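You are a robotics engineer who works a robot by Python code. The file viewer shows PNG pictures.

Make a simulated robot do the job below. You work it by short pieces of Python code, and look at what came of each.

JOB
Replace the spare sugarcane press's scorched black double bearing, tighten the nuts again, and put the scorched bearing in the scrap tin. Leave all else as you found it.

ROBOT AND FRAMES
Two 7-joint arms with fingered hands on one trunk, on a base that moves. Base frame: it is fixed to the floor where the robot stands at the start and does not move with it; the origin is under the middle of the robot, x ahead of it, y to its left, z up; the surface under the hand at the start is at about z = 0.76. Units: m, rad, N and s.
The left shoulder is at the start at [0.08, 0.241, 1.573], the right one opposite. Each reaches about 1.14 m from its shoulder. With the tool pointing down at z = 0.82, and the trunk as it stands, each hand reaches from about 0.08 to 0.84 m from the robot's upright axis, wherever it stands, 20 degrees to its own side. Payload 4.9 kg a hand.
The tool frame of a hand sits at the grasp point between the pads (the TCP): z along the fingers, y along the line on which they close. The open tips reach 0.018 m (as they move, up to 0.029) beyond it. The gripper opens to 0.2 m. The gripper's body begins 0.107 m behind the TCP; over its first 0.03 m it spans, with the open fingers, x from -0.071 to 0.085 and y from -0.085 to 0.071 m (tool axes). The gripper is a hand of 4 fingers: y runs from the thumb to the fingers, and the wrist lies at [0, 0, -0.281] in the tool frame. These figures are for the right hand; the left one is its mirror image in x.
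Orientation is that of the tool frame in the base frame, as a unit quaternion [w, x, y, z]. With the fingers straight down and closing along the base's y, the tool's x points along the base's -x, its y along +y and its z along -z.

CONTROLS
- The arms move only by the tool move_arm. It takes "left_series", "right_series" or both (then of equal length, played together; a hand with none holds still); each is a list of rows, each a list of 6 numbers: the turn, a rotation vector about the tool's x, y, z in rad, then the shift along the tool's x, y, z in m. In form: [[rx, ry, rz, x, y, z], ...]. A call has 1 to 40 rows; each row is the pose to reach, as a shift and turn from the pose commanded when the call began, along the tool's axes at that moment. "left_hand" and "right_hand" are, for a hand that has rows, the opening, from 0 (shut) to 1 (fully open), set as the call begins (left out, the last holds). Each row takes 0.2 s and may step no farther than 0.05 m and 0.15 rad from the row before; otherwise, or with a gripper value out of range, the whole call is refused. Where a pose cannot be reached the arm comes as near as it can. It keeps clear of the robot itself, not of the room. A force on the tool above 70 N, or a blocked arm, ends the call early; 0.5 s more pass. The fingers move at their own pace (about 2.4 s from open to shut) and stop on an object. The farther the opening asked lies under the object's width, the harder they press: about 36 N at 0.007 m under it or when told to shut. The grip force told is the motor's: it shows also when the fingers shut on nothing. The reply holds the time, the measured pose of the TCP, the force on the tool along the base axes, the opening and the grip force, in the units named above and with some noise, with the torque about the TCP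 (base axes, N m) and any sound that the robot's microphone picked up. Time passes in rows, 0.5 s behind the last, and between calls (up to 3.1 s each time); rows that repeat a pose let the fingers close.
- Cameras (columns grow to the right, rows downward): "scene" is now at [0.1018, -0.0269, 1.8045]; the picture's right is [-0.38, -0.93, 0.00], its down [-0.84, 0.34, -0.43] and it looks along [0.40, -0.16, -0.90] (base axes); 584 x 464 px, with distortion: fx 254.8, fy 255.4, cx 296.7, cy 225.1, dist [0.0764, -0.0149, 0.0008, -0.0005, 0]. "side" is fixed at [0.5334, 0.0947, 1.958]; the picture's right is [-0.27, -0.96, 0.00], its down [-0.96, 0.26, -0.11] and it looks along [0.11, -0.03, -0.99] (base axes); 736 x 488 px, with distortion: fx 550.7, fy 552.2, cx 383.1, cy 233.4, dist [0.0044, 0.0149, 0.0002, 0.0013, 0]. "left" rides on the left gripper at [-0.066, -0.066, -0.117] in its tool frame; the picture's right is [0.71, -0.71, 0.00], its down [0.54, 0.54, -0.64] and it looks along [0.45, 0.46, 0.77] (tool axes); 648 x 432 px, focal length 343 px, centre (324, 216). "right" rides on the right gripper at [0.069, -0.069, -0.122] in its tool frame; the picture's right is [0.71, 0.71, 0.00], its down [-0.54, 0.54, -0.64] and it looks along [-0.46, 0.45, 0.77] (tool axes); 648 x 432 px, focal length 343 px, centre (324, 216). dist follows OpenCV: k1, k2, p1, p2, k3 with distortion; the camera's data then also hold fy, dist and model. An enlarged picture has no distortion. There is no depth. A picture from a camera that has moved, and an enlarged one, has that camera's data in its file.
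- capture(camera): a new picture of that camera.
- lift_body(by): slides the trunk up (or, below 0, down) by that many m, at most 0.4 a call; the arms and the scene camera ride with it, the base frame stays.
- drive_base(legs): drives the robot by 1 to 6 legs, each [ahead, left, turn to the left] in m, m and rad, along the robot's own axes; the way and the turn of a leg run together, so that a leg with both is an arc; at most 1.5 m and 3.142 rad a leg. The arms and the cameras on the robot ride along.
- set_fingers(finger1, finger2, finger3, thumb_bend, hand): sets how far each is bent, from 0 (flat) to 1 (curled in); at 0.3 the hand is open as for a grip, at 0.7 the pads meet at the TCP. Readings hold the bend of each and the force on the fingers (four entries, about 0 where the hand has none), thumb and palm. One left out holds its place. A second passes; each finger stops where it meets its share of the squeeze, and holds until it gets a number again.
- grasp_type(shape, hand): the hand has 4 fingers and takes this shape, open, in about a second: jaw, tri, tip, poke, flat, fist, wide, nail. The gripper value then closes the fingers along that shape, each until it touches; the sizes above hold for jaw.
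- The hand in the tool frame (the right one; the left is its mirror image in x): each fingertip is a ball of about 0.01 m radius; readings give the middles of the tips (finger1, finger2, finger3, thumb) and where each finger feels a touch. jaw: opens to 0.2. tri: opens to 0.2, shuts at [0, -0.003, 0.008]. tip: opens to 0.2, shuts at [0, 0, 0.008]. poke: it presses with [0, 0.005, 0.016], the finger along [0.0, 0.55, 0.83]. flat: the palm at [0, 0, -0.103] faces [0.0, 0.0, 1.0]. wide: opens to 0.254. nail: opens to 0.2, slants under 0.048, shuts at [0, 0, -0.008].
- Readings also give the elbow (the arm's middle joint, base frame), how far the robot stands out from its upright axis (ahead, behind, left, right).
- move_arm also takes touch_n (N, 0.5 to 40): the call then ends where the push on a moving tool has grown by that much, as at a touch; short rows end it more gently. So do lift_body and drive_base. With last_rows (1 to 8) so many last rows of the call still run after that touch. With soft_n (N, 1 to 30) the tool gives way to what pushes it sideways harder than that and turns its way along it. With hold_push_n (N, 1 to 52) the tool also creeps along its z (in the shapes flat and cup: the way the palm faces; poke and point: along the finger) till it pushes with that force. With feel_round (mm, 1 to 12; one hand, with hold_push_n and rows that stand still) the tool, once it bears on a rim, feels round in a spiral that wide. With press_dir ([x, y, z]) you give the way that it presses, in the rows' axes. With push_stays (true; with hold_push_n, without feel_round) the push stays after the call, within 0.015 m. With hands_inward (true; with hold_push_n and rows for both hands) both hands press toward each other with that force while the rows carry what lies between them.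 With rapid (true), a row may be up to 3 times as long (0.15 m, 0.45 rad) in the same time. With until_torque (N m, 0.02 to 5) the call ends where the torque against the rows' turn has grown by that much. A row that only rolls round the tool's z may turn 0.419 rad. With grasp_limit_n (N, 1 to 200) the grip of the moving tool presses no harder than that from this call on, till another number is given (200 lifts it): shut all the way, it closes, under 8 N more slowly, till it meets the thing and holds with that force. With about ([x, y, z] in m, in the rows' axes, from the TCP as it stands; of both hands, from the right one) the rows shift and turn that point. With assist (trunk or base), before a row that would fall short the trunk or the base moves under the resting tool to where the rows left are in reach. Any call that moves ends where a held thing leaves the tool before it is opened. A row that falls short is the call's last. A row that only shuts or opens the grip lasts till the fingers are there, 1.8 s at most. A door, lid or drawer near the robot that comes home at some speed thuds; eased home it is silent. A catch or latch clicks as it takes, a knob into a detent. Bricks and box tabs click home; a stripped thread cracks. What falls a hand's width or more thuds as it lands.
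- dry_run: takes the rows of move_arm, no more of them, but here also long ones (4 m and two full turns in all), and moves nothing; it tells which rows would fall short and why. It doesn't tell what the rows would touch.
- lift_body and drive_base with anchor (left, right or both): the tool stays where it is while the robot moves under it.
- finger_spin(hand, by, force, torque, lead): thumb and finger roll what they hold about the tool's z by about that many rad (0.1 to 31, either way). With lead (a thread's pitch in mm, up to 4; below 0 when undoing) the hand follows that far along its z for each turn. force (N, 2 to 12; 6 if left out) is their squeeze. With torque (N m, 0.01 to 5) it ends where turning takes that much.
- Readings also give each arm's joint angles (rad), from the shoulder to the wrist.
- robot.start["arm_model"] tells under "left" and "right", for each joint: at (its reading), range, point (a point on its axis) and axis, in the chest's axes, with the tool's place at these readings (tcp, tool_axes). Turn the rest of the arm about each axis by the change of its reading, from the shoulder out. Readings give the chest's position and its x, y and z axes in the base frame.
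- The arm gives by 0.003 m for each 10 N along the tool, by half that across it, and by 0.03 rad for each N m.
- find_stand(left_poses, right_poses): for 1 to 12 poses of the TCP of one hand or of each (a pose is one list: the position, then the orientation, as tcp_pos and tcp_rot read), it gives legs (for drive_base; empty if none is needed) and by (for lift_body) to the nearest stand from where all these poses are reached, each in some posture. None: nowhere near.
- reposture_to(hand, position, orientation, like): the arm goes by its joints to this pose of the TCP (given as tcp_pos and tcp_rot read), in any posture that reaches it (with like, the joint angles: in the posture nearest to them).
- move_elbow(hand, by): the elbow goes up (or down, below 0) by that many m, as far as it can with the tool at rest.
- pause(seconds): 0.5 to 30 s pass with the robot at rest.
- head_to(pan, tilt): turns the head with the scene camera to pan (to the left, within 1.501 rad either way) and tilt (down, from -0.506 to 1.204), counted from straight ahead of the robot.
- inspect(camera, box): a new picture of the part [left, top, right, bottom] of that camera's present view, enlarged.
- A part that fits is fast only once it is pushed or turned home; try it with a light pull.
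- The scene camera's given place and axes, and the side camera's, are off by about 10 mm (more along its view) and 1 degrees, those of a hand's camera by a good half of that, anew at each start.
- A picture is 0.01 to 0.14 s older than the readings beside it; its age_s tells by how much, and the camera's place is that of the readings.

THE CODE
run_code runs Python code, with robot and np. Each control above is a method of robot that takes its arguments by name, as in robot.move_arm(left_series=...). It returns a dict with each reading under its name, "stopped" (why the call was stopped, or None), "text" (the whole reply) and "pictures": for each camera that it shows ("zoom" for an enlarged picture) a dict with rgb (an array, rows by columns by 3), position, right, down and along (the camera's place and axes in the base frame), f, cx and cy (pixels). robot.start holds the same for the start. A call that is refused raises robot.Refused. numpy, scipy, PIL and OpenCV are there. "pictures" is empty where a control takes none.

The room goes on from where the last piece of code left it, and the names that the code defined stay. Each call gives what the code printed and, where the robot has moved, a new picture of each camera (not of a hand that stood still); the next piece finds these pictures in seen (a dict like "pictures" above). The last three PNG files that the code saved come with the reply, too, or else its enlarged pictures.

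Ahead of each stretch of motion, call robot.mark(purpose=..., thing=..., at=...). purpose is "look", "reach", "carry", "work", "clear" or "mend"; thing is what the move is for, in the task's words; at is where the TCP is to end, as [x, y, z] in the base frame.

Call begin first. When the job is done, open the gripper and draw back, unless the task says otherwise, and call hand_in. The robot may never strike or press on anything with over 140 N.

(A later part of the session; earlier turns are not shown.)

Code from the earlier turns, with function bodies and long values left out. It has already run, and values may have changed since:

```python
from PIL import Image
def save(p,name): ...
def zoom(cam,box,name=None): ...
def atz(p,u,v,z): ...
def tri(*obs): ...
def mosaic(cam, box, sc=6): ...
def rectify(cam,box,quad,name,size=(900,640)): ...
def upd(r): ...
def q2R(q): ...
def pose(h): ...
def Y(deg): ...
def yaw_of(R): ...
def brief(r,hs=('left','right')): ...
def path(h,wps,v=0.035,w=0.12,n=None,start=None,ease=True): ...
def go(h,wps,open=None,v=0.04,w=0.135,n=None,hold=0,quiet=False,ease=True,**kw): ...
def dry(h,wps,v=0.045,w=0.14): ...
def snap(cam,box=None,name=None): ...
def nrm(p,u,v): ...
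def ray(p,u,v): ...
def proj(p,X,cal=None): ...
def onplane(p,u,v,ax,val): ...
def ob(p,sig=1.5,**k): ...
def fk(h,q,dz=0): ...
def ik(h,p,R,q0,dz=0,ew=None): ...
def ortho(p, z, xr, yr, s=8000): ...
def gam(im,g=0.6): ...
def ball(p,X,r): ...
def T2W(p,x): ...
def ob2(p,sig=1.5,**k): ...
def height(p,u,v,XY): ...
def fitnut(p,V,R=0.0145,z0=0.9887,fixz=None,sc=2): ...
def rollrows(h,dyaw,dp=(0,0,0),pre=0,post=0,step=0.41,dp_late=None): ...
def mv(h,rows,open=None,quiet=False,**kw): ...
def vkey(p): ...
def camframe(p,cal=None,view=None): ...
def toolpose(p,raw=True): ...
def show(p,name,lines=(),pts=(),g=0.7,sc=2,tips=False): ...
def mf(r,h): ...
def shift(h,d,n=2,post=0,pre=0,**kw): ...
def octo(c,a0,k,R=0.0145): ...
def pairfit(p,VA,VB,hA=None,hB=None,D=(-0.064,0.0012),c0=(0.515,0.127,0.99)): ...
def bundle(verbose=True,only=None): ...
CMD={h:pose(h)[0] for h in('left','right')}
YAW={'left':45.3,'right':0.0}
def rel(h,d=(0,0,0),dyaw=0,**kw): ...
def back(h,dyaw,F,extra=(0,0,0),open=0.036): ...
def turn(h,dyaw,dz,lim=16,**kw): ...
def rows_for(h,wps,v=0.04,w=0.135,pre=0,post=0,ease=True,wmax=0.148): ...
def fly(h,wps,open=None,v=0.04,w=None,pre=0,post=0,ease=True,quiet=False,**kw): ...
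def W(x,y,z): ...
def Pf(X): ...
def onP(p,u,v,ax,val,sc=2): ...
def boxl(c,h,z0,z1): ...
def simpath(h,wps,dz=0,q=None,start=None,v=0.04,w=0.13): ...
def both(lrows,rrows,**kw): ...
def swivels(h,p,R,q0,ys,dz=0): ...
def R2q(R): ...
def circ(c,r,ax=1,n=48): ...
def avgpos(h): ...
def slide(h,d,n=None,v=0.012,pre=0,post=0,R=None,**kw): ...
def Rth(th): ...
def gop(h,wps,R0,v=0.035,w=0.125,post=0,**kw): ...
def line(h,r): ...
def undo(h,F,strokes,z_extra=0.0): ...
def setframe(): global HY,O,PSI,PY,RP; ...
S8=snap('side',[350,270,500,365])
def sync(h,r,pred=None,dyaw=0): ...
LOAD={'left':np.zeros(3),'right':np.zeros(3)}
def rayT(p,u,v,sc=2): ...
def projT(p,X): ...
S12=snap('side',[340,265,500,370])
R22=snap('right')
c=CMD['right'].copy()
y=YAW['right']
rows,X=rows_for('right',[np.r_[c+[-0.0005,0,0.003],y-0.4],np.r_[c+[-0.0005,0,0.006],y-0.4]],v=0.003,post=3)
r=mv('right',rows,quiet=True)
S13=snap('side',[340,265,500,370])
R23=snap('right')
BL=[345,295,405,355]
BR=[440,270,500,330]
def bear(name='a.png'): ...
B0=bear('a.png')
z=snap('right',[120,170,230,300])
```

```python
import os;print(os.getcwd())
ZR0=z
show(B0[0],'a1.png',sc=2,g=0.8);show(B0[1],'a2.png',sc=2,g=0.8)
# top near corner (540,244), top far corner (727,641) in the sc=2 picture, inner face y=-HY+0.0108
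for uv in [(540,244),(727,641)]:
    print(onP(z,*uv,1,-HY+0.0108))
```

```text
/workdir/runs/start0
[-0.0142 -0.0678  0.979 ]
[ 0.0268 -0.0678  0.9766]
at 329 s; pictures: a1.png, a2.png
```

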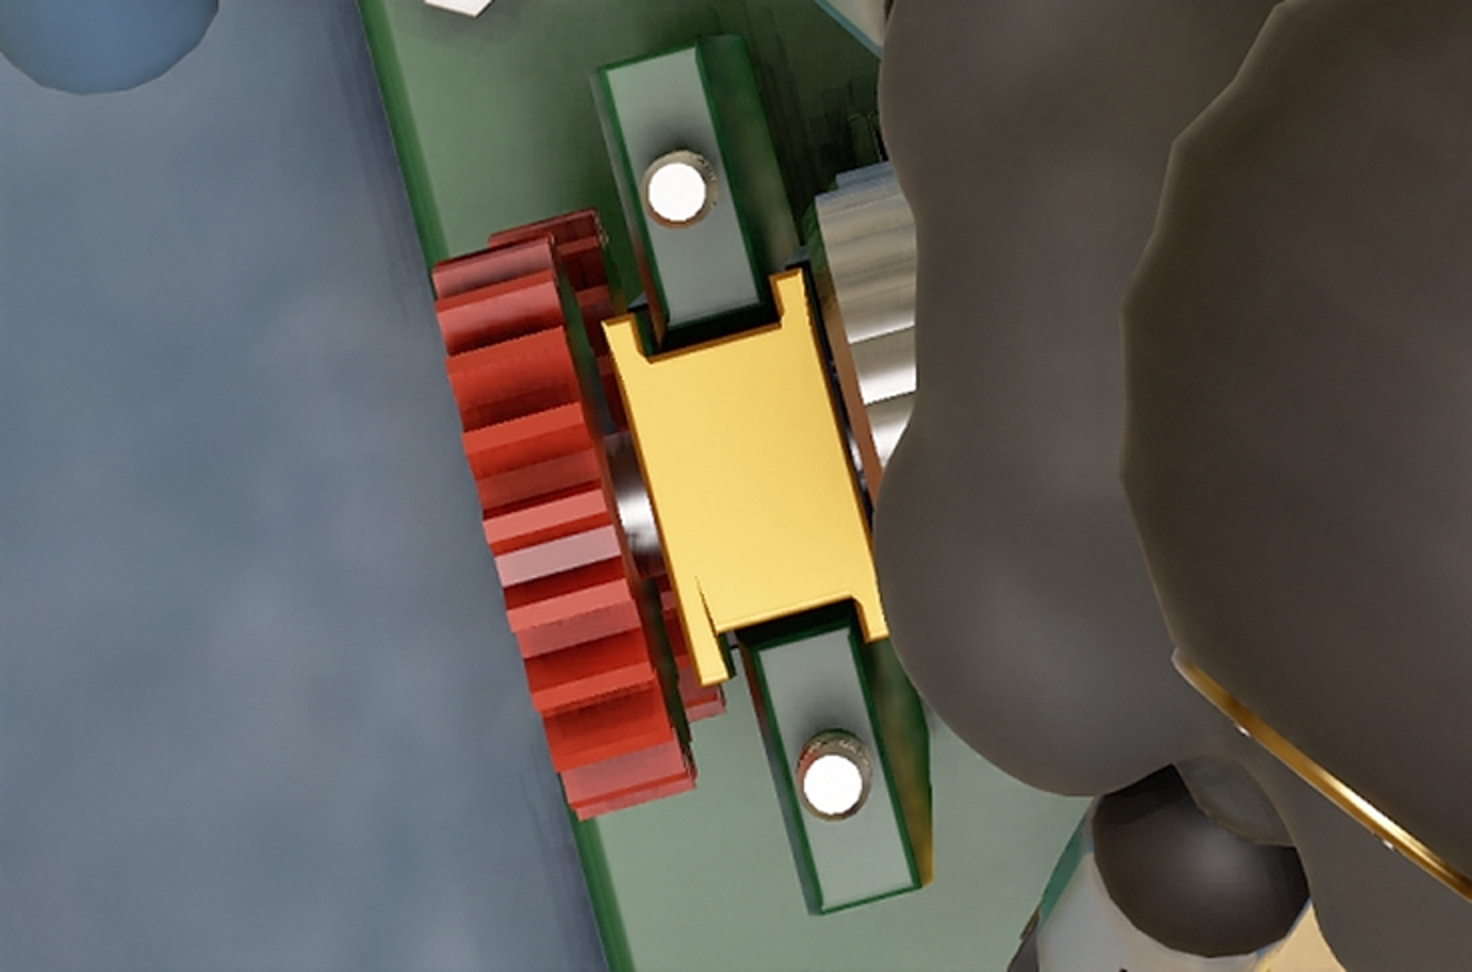

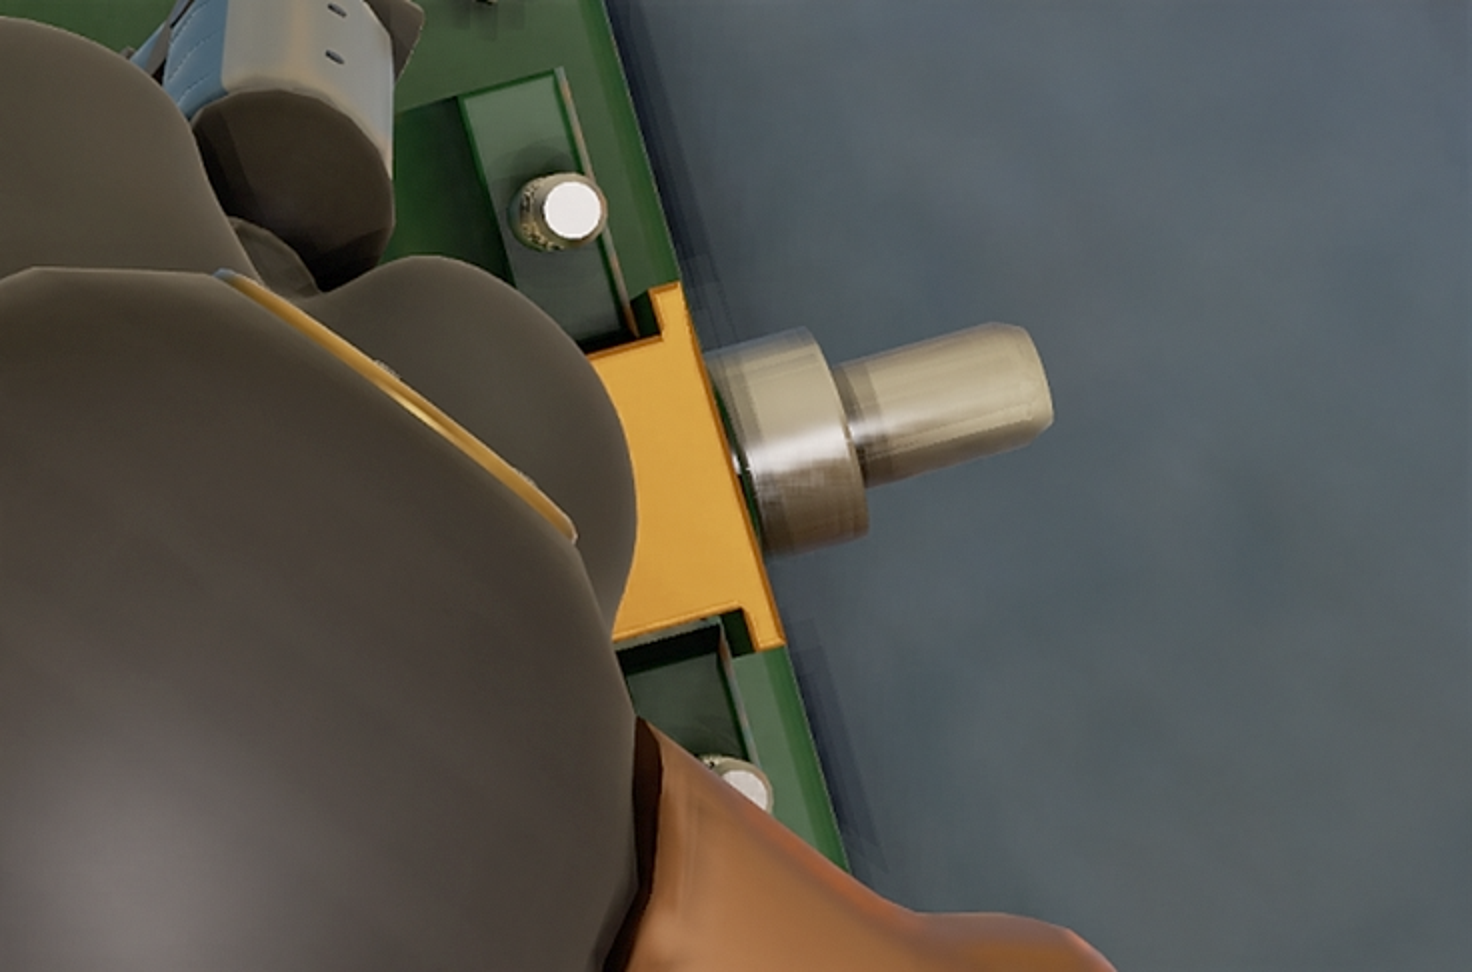

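```python
c=CMD['right'].copy();y=YAW['right']
rows,X=rows_for('right',[np.r_[c+[-0.0002,0,0.002],y-0.25],np.r_[c+[-0.0002,0,0.012],y-0.25]],v=0.003,post=3)
r=mv('right',rows,quiet=True);CMD['right']=X[:3].copy();YAW['right']=X[3];line('right',r)
print(r['right_mean force'],r['right_ft_torque'],r['right_fingertips'],avgpos('right'),CMD['right'])
B1=(snap('side',BL),snap('side',BR));show(B1[0],'a1.png',sc=2,g=0.8);show(B1[1],'a2.png',sc=2,g=0.8)
ZR1=snap('right',[120,170,230,300]);show(ZR1,'b.png',sc=2,g=0.6)
```

```text
t 331.2 right [0.4844 0.0483 0.977 ] yaw -46.8 F [ -0.4   0.2 -14.4] T [-0.12, -0.01, 0.0] w 0.0745 ff [33.1, 32.4, 32.9, 0.0, 32.3, 0.1] | cmd [0.4828 0.0473 0.9756] el y -0.20 
[-0.37, 0.21, -14.4] [-0.12, -0.01, 0.0] [[0.0401, -0.0077, 0.0059], [-0.0051, 0.0406, 0.0062], [-0.0399, 0.0071, 0.0062], [-0.0003, -0.0453, 0.0066]] [0.484  0.0484 0.9765] [0.4828 0.0473 0.9756]
at 331 s; pictures: scene, right, side, a1.png, a2.png, b.png
```

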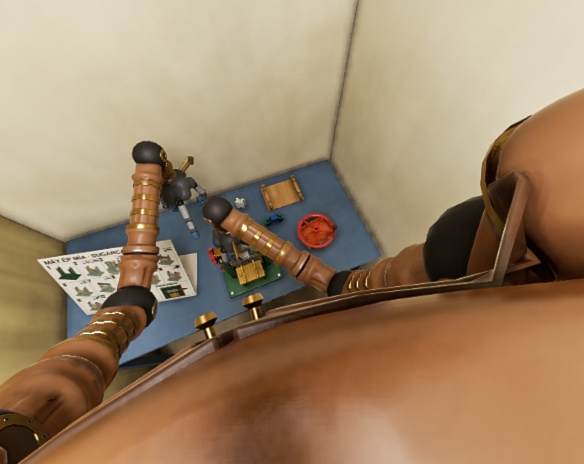

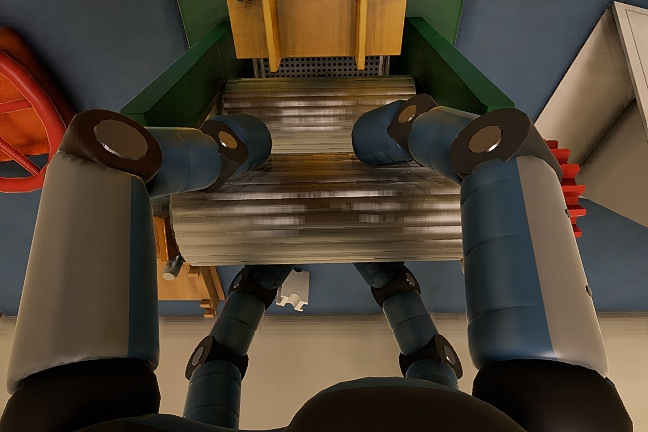

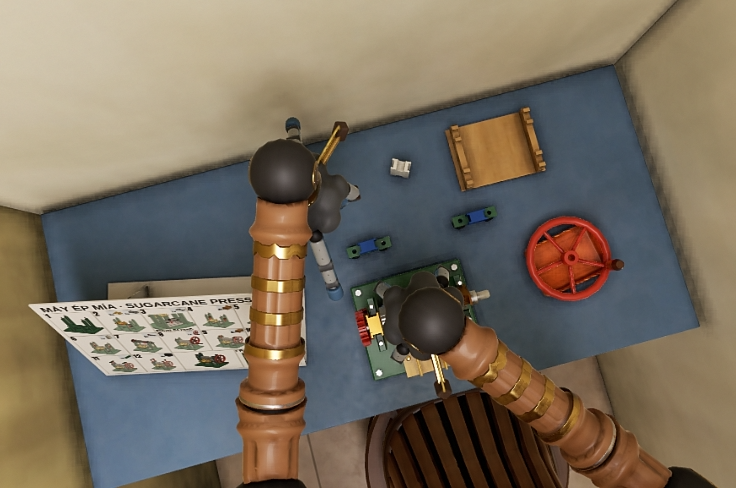

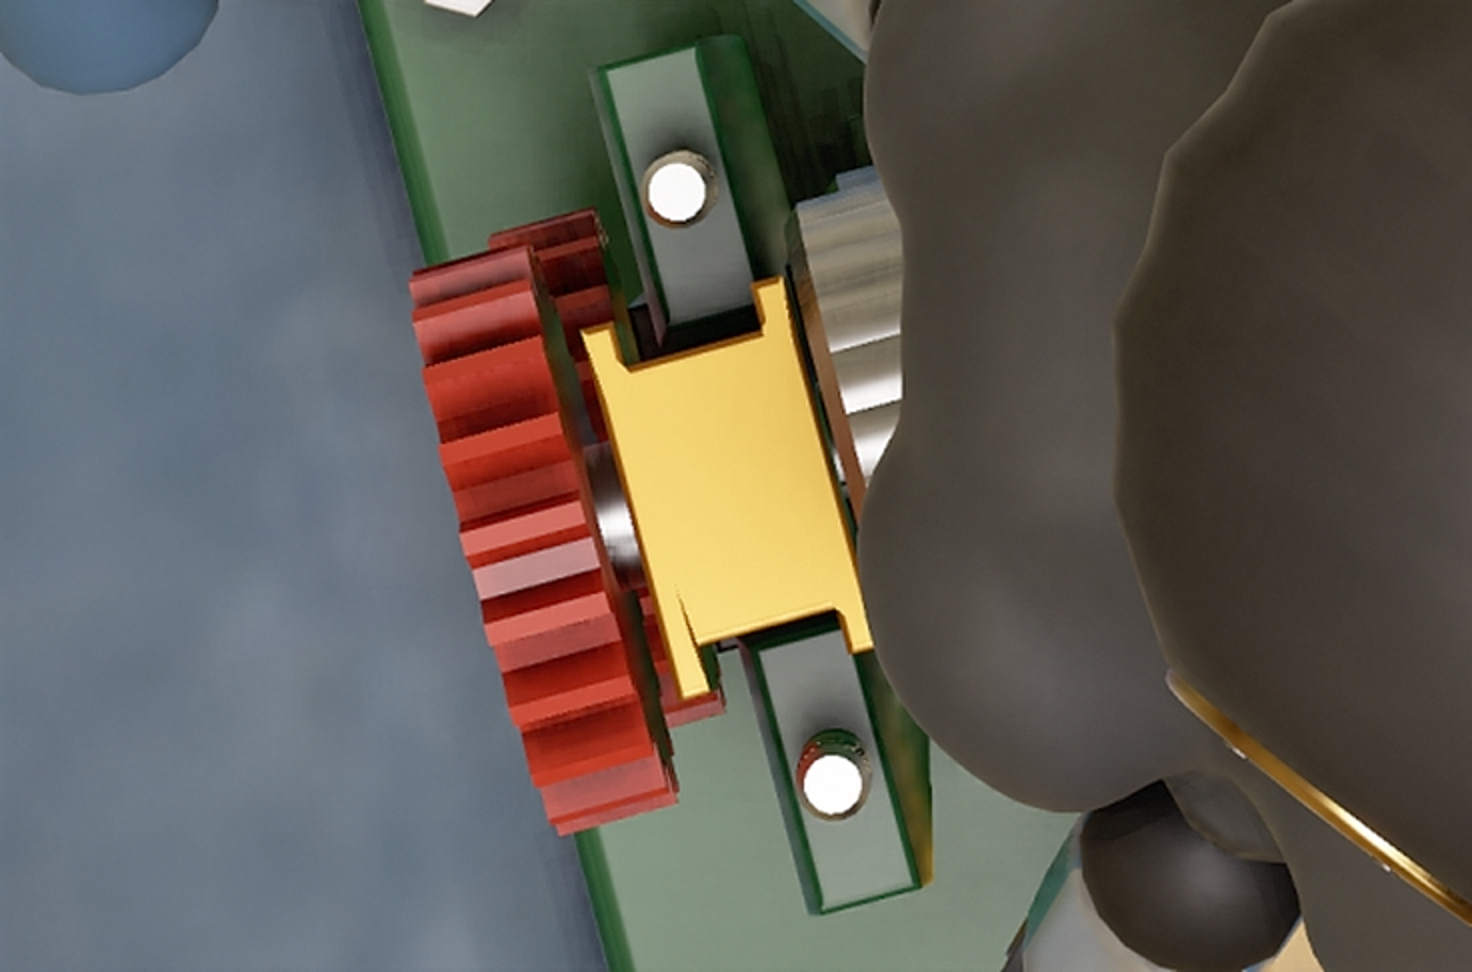

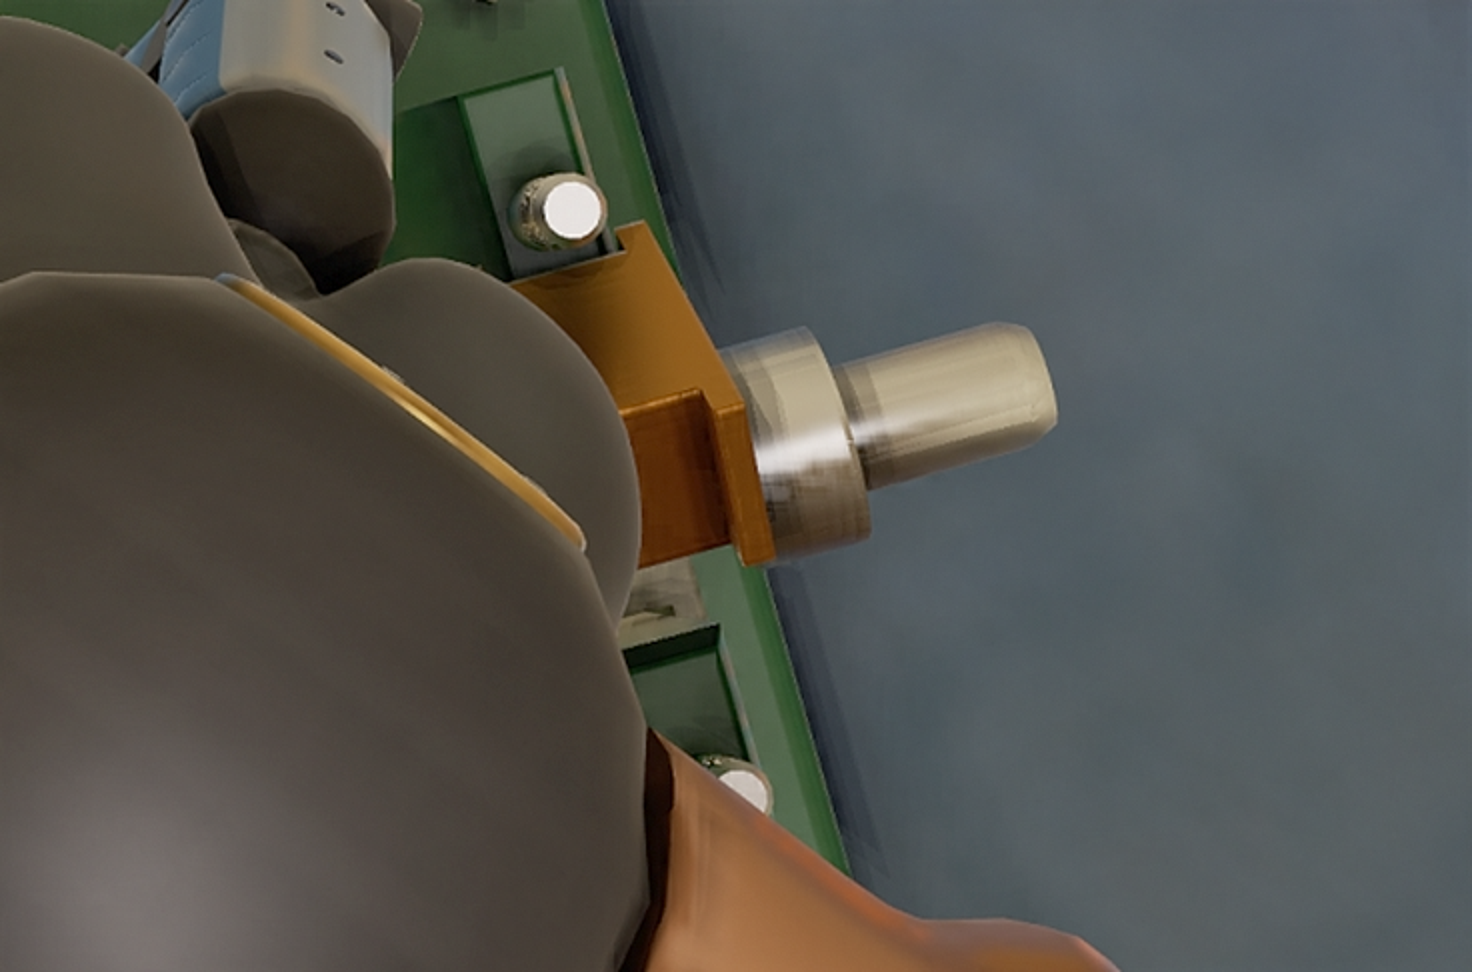

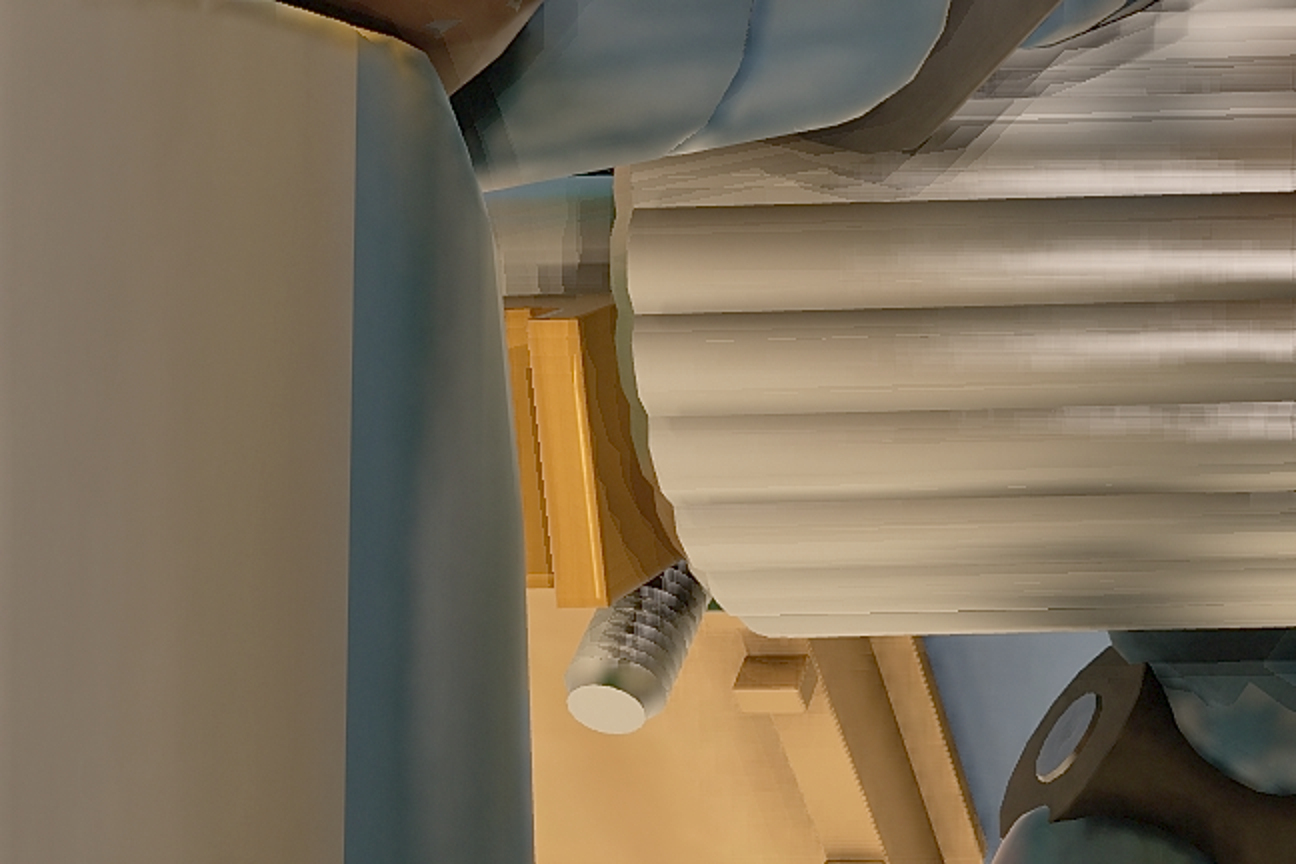

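```python
def Q(p,uv,z): return onP(p,uv[0],uv[1],2,z)*1000
a,b=B1
sl=[Q(a,(677,192),.991),Q(a,(832,783),.991)];sr=[Q(b,(573,209),.991),Q(b,(742,788),.991)]
print('studs',sl,sr)
for nm,(a,b),za,d in [('B0',B0,0.962,dict(ears=[(604,320),(803,268),(700,685),(890,635)],gear=[(433,265),(578,820),(553,237),(695,785)],col=[(806,326),(868,535)],sh=[(1000,322),(1040,441)])),
                      ('B1',B1,0.9735,dict(ears=[(582,329),(782,277),(683,698),(873,648)],gear=[(411,275),(558,835),(531,244),(678,802)],col=[(808,326),(870,537)],sh=[(1003,322),(1043,443)]))]:
    print(nm,'ears',np.mean([Q(a,u,za+.021) for u in d['ears']],0).round(1),'gear',np.mean([Q(a,u,za) for u in d['gear']],0).round(1),'collar',np.mean([Q(b,u,za) for u in d['col']],0).round(1),'shaft',np.mean([Q(b,u,za) for u in d['sh']],0).round(1))
print('post inner edges L',Q(B1[0],(668,330),.969),Q(B1[0],(757,650),.969),'R',Q(B0[1],(632,328),.969),Q(B1[1],(720,643),.969))
a=snap('side',BL);b=snap('side',BR);show(a,'a1.png',sc=2,g=.8);show(b,'a2.png',sc=2,g=.8)
S8z=S8;show(S8,'a3.png',sc=2,g=.8)
```

```text
studs [array([ 31.6078,  78.7058, 991.    ]), array([-31.8617,  78.6822, 991.    ])] [array([ 31.8121, -78.7929, 991.    ]), array([-30.9804, -79.4046, 991.    ])]
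B0 ears [  0.6  79.2 983. ] gear [ -0.2 100.6 962. ] collar [   1.1 -103.8  962. ] shaft [   1.  -124.4  962. ]
B1 ears [  0.6  81.1 994.5] gear [ -0.4 102.4 973.5] collar [   1.4 -102.2  973.5] shaft [   1.3 -122.7  973.5]
post inner edges L [ 17.3519  84.1238 969.    ] [-17.9526  83.5658 969.    ] R [ 17.6027 -84.3736 969.    ] [-17.2479 -84.2949 969.    ]
at 331 s; pictures: a1.png, a2.png, a3.png
```

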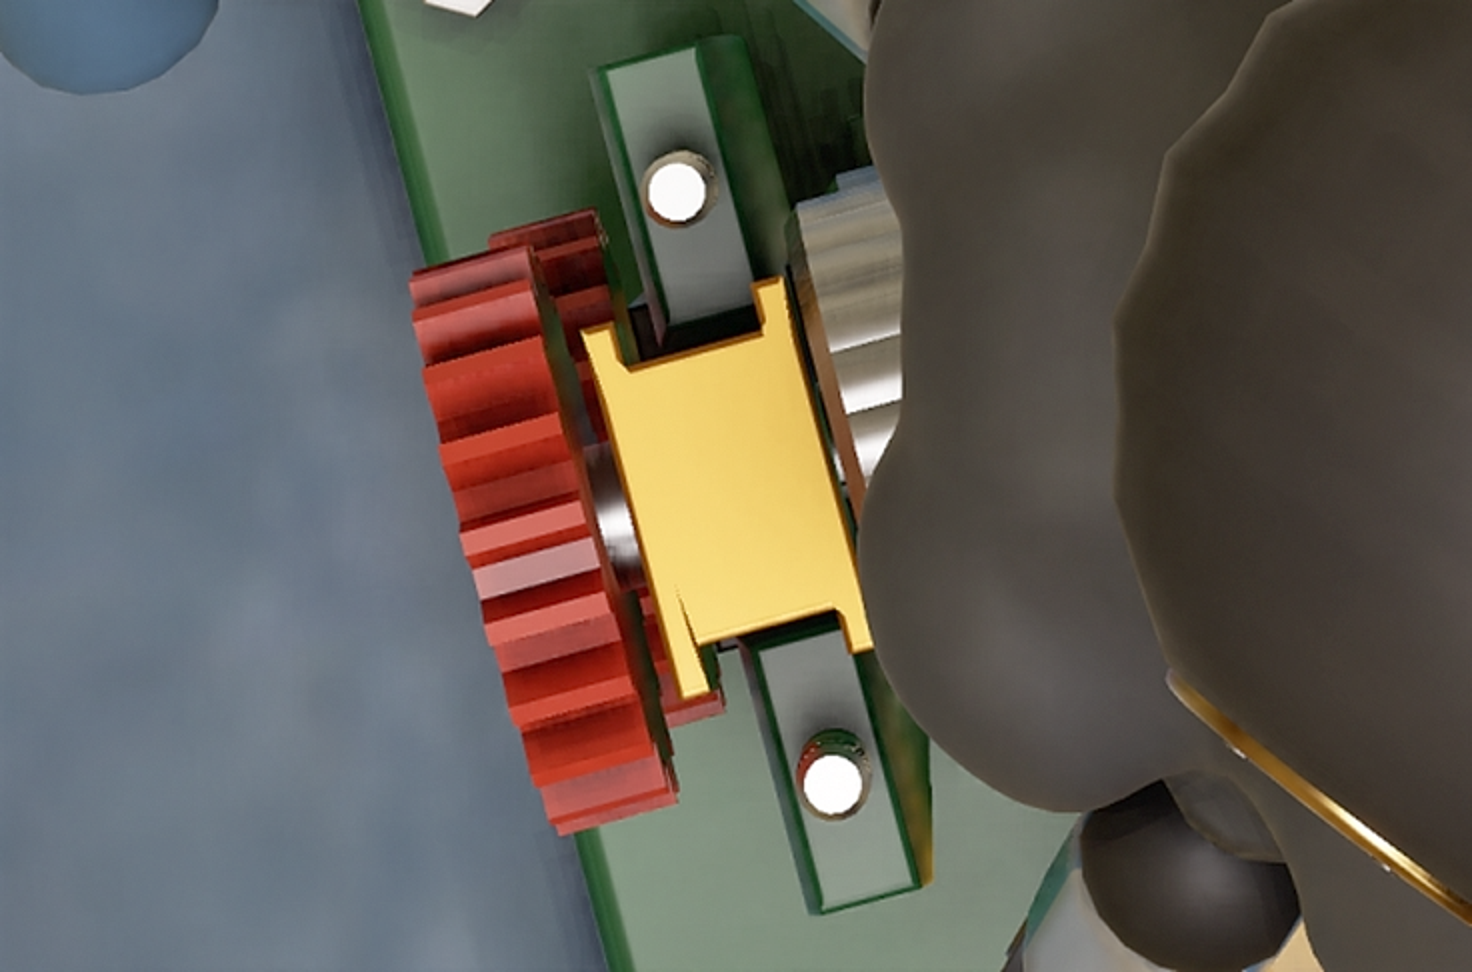

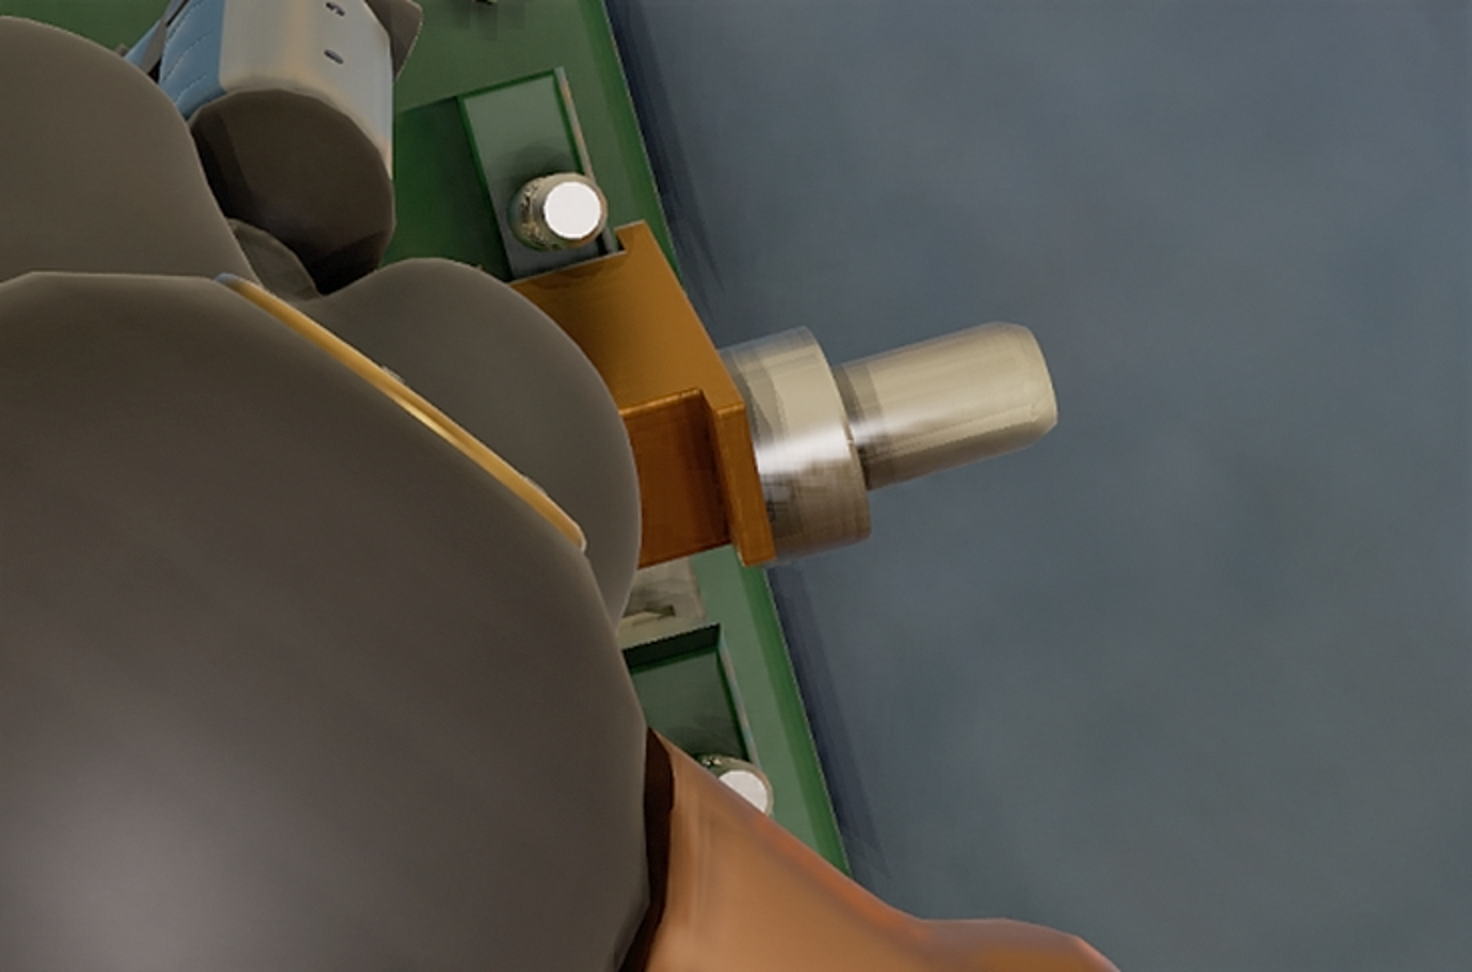

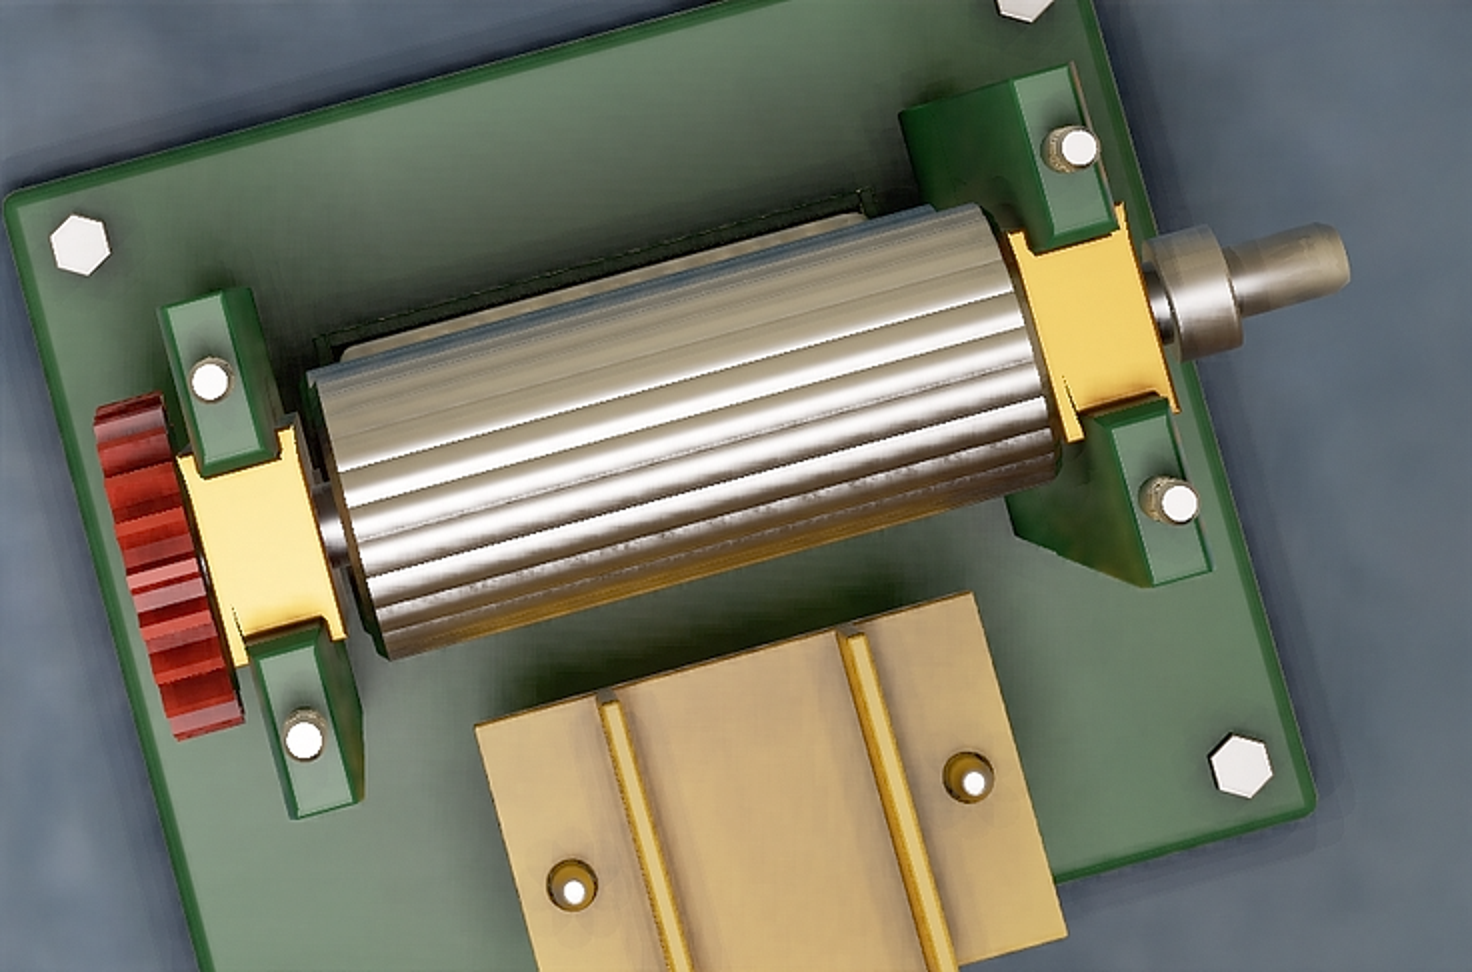

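```python
robot.mark(purpose='mend',thing='tipped right top bearing on the upper roller',at=[0.4823,0.046,0.960])
c=CMD['right'].copy();y=YAW['right']
rows,X=rows_for('right',[np.r_[c+[-0.0005,-0.0014,-0.0015],y-0.36],np.r_[c+[-0.0005,-0.0014,-0.006],y-0.36]],v=0.0012,post=2)
r=mv('right',rows,quiet=True,touch_n=4);line('right',r)
if not r['stopped']: CMD['right']=X[:3].copy();YAW['right']=X[3]
print(r['right_mean force'],r['right_ft_torque'],avgpos('right'),CMD['right'])
B2=(snap('side',BL),snap('side',BR));show(B2[0],'a1.png',sc=2,g=0.8);show(B2[1],'a2.png',sc=2,g=0.8)
ZR2=snap('right',[120,170,230,300]);show(ZR2,'b.png',sc=2,g=0.6)
```

```text
t 333.5 right [0.4823 0.0454 0.9708] yaw -46.8 F [ -0.5  -0.  -14.8] T [-0.14, 0.02, -0.06] w 0.0745 ff [33.2, 32.4, 32.9, 0.1, 32.7, 0.0] | cmd [0.4828 0.0473 0.9756] el y -0.20 
[-0.48, -0.01, -14.81] [-0.14, 0.02, -0.06] [0.4827 0.0468 0.9703] [0.4823 0.0459 0.9696]
at 333 s; pictures: scene, right, side, a1.png, a2.png, b.png
```

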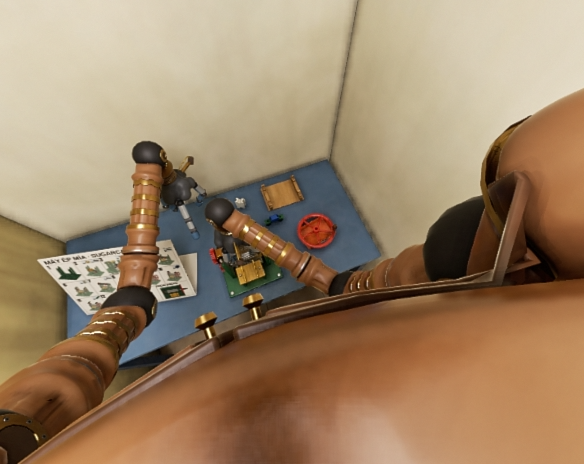

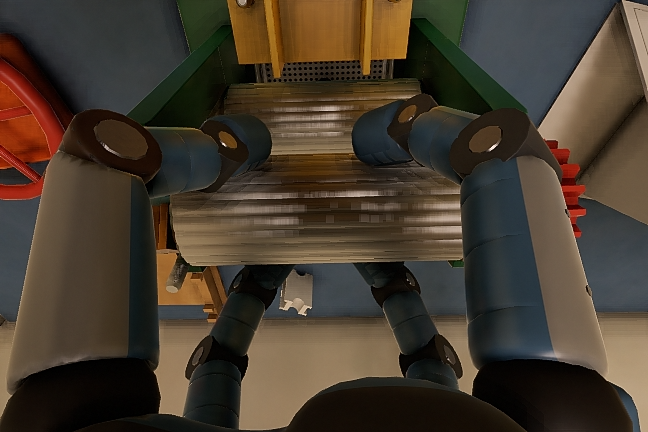

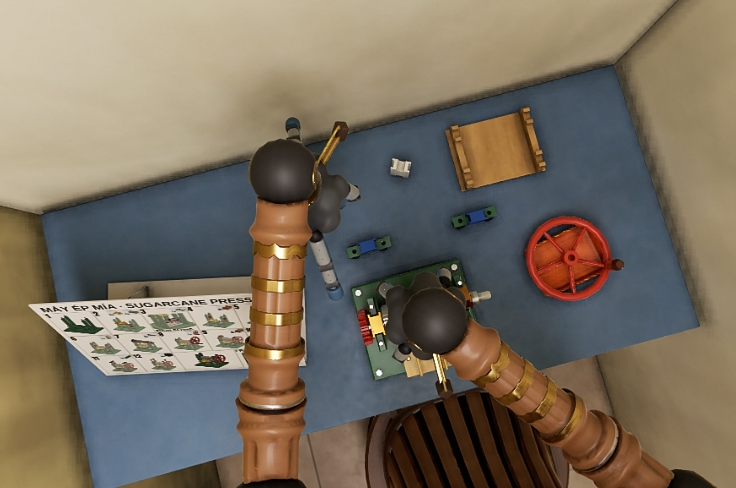

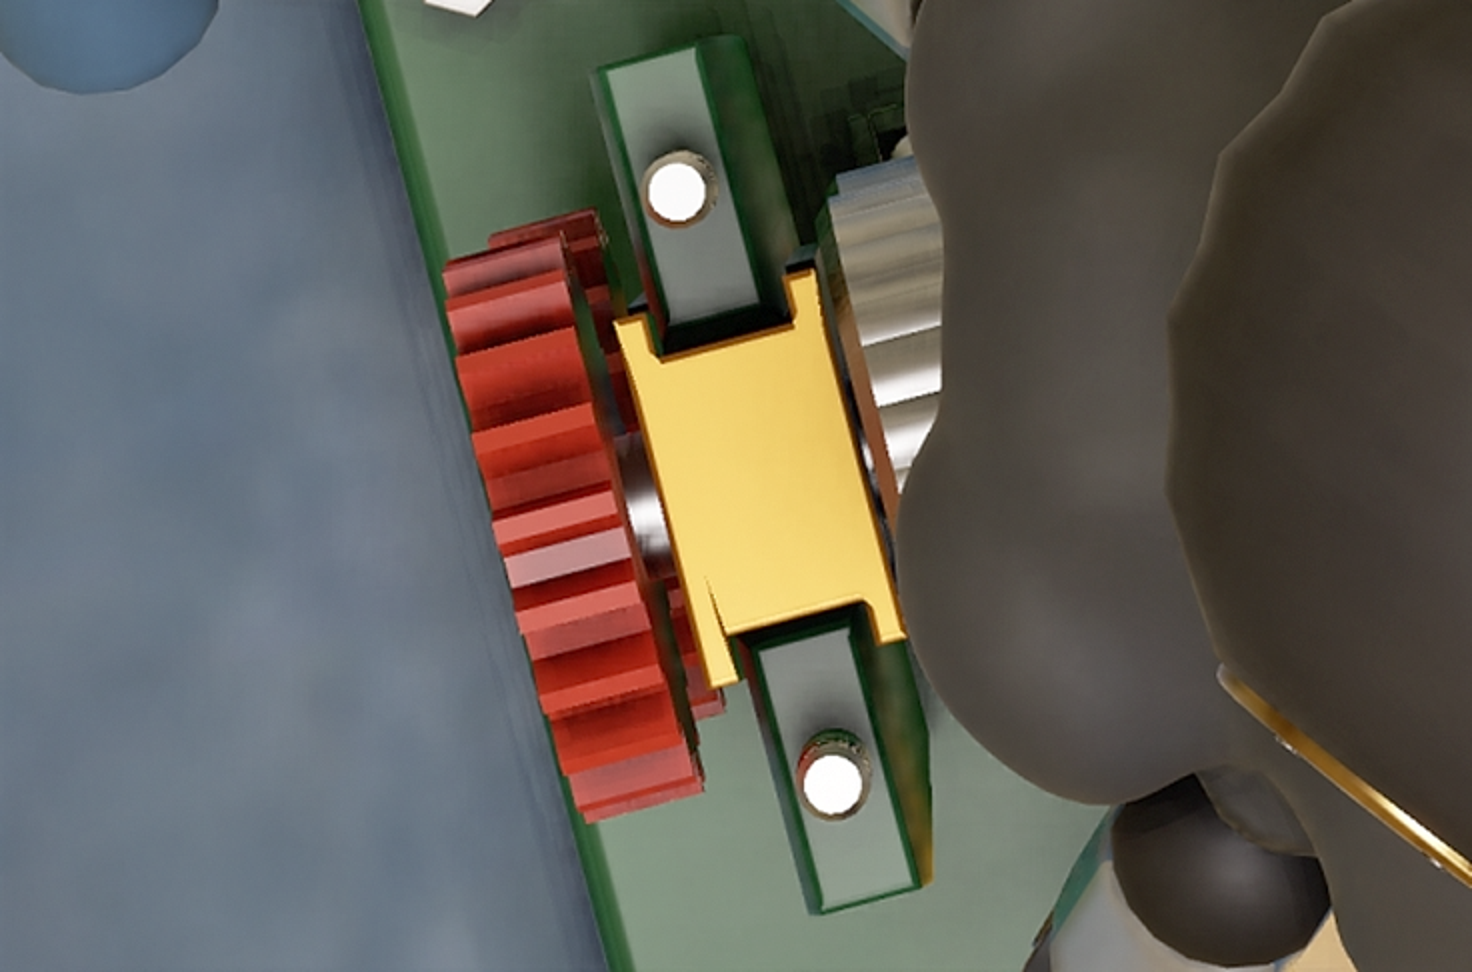

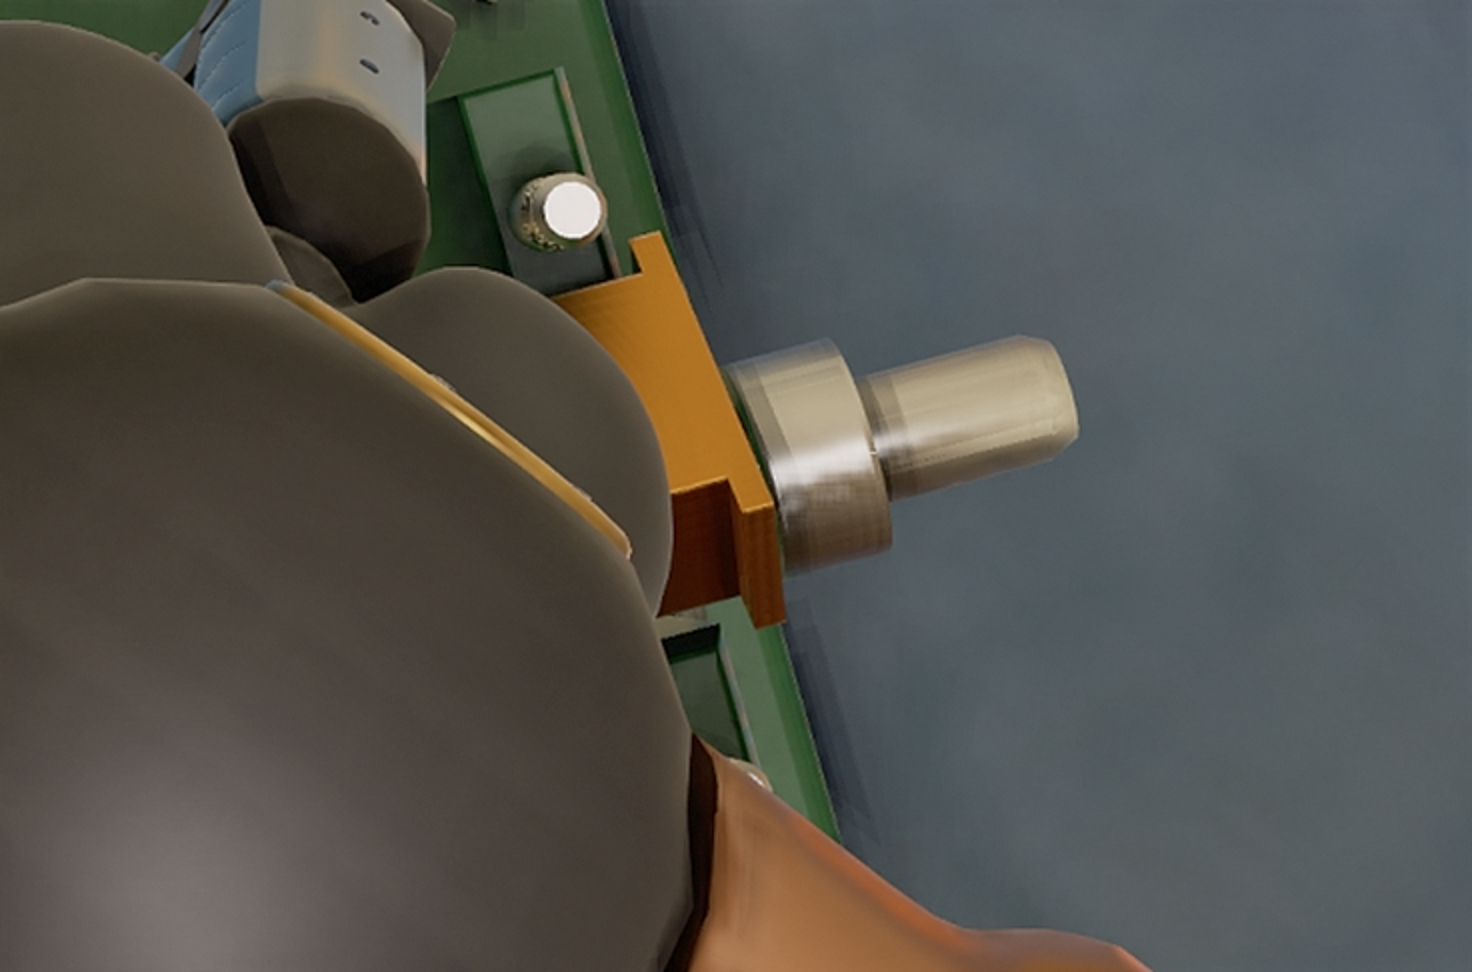

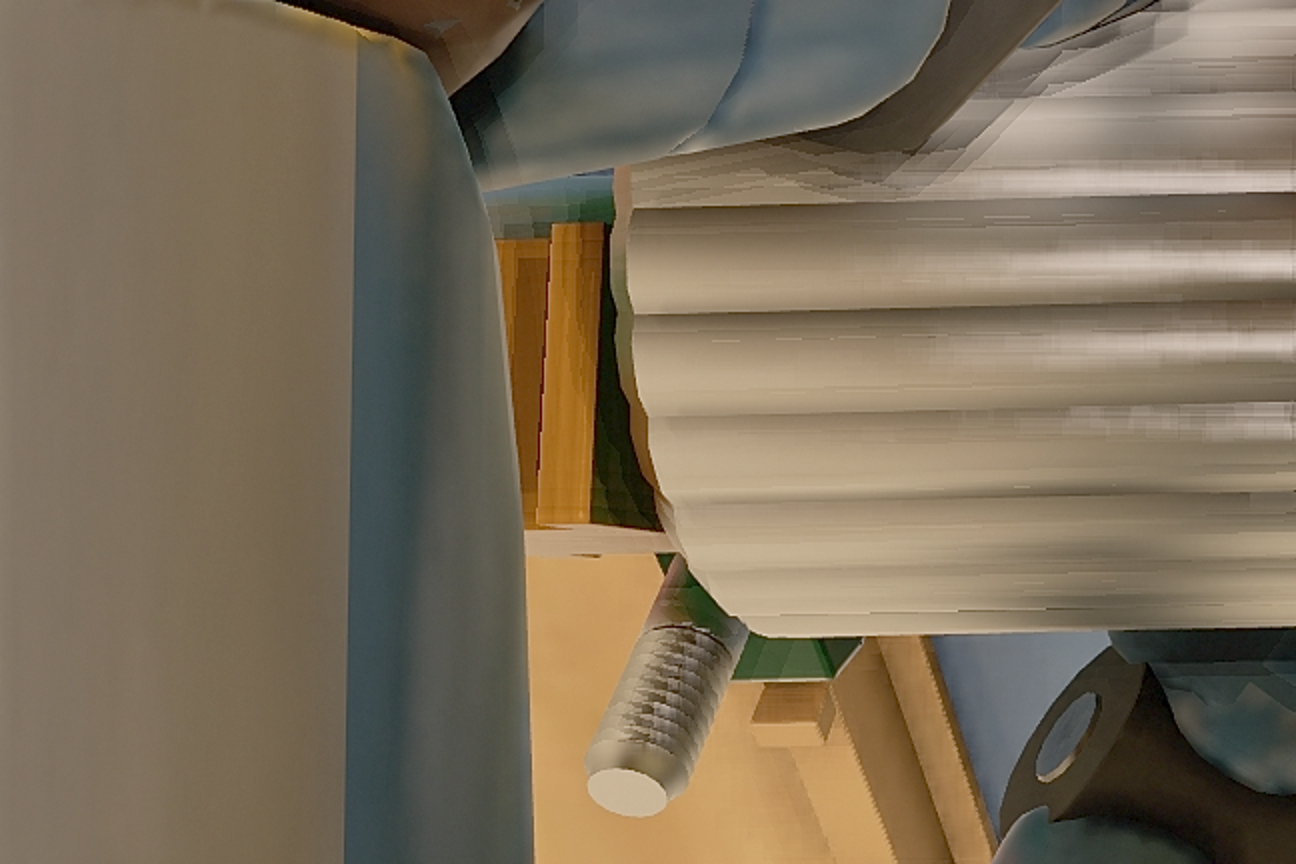

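```python
c=CMD['right'].copy();y=YAW['right']
rows,X=rows_for('right',[np.r_[c+[0.0002,0.0006,-0.003],y],np.r_[c+[0.0002,0.0006,-0.014],y]],v=0.002,post=2)
r=mv('right',rows,quiet=True,touch_n=4);line('right',r)
if not r['stopped']: CMD['right']=X[:3].copy();YAW['right']=X[3]
print(r['right_mean force'],r['right_ft_torque'],avgpos('right'),CMD['right'])
B3=(snap('side',BL),snap('side',BR));show(B3[0],'a1.png',sc=2,g=0.8);show(B3[1],'a2.png',sc=2,g=0.8)
ZR3=snap('right',[120,170,230,300]);show(ZR3,'b.png',sc=2,g=0.6)
```

```text
t 336.0 right [0.4838 0.0476 0.957 ] yaw -47.2 F [  0.1  -0.1 -15. ] T [-0.11, 0.02, 0.01] w 0.0745 ff [33.3, 32.4, 33.0, 0.0, 31.8, 0.1] | cmd [0.4823 0.0459 0.9696] el y -0.20 
[0.06, -0.09, -15.0] [-0.11, 0.02, 0.01] [0.4842 0.0476 0.9564] [0.4825 0.0465 0.9556]
at 336 s; pictures: scene, right, side, a1.png, a2.png, b.png
```

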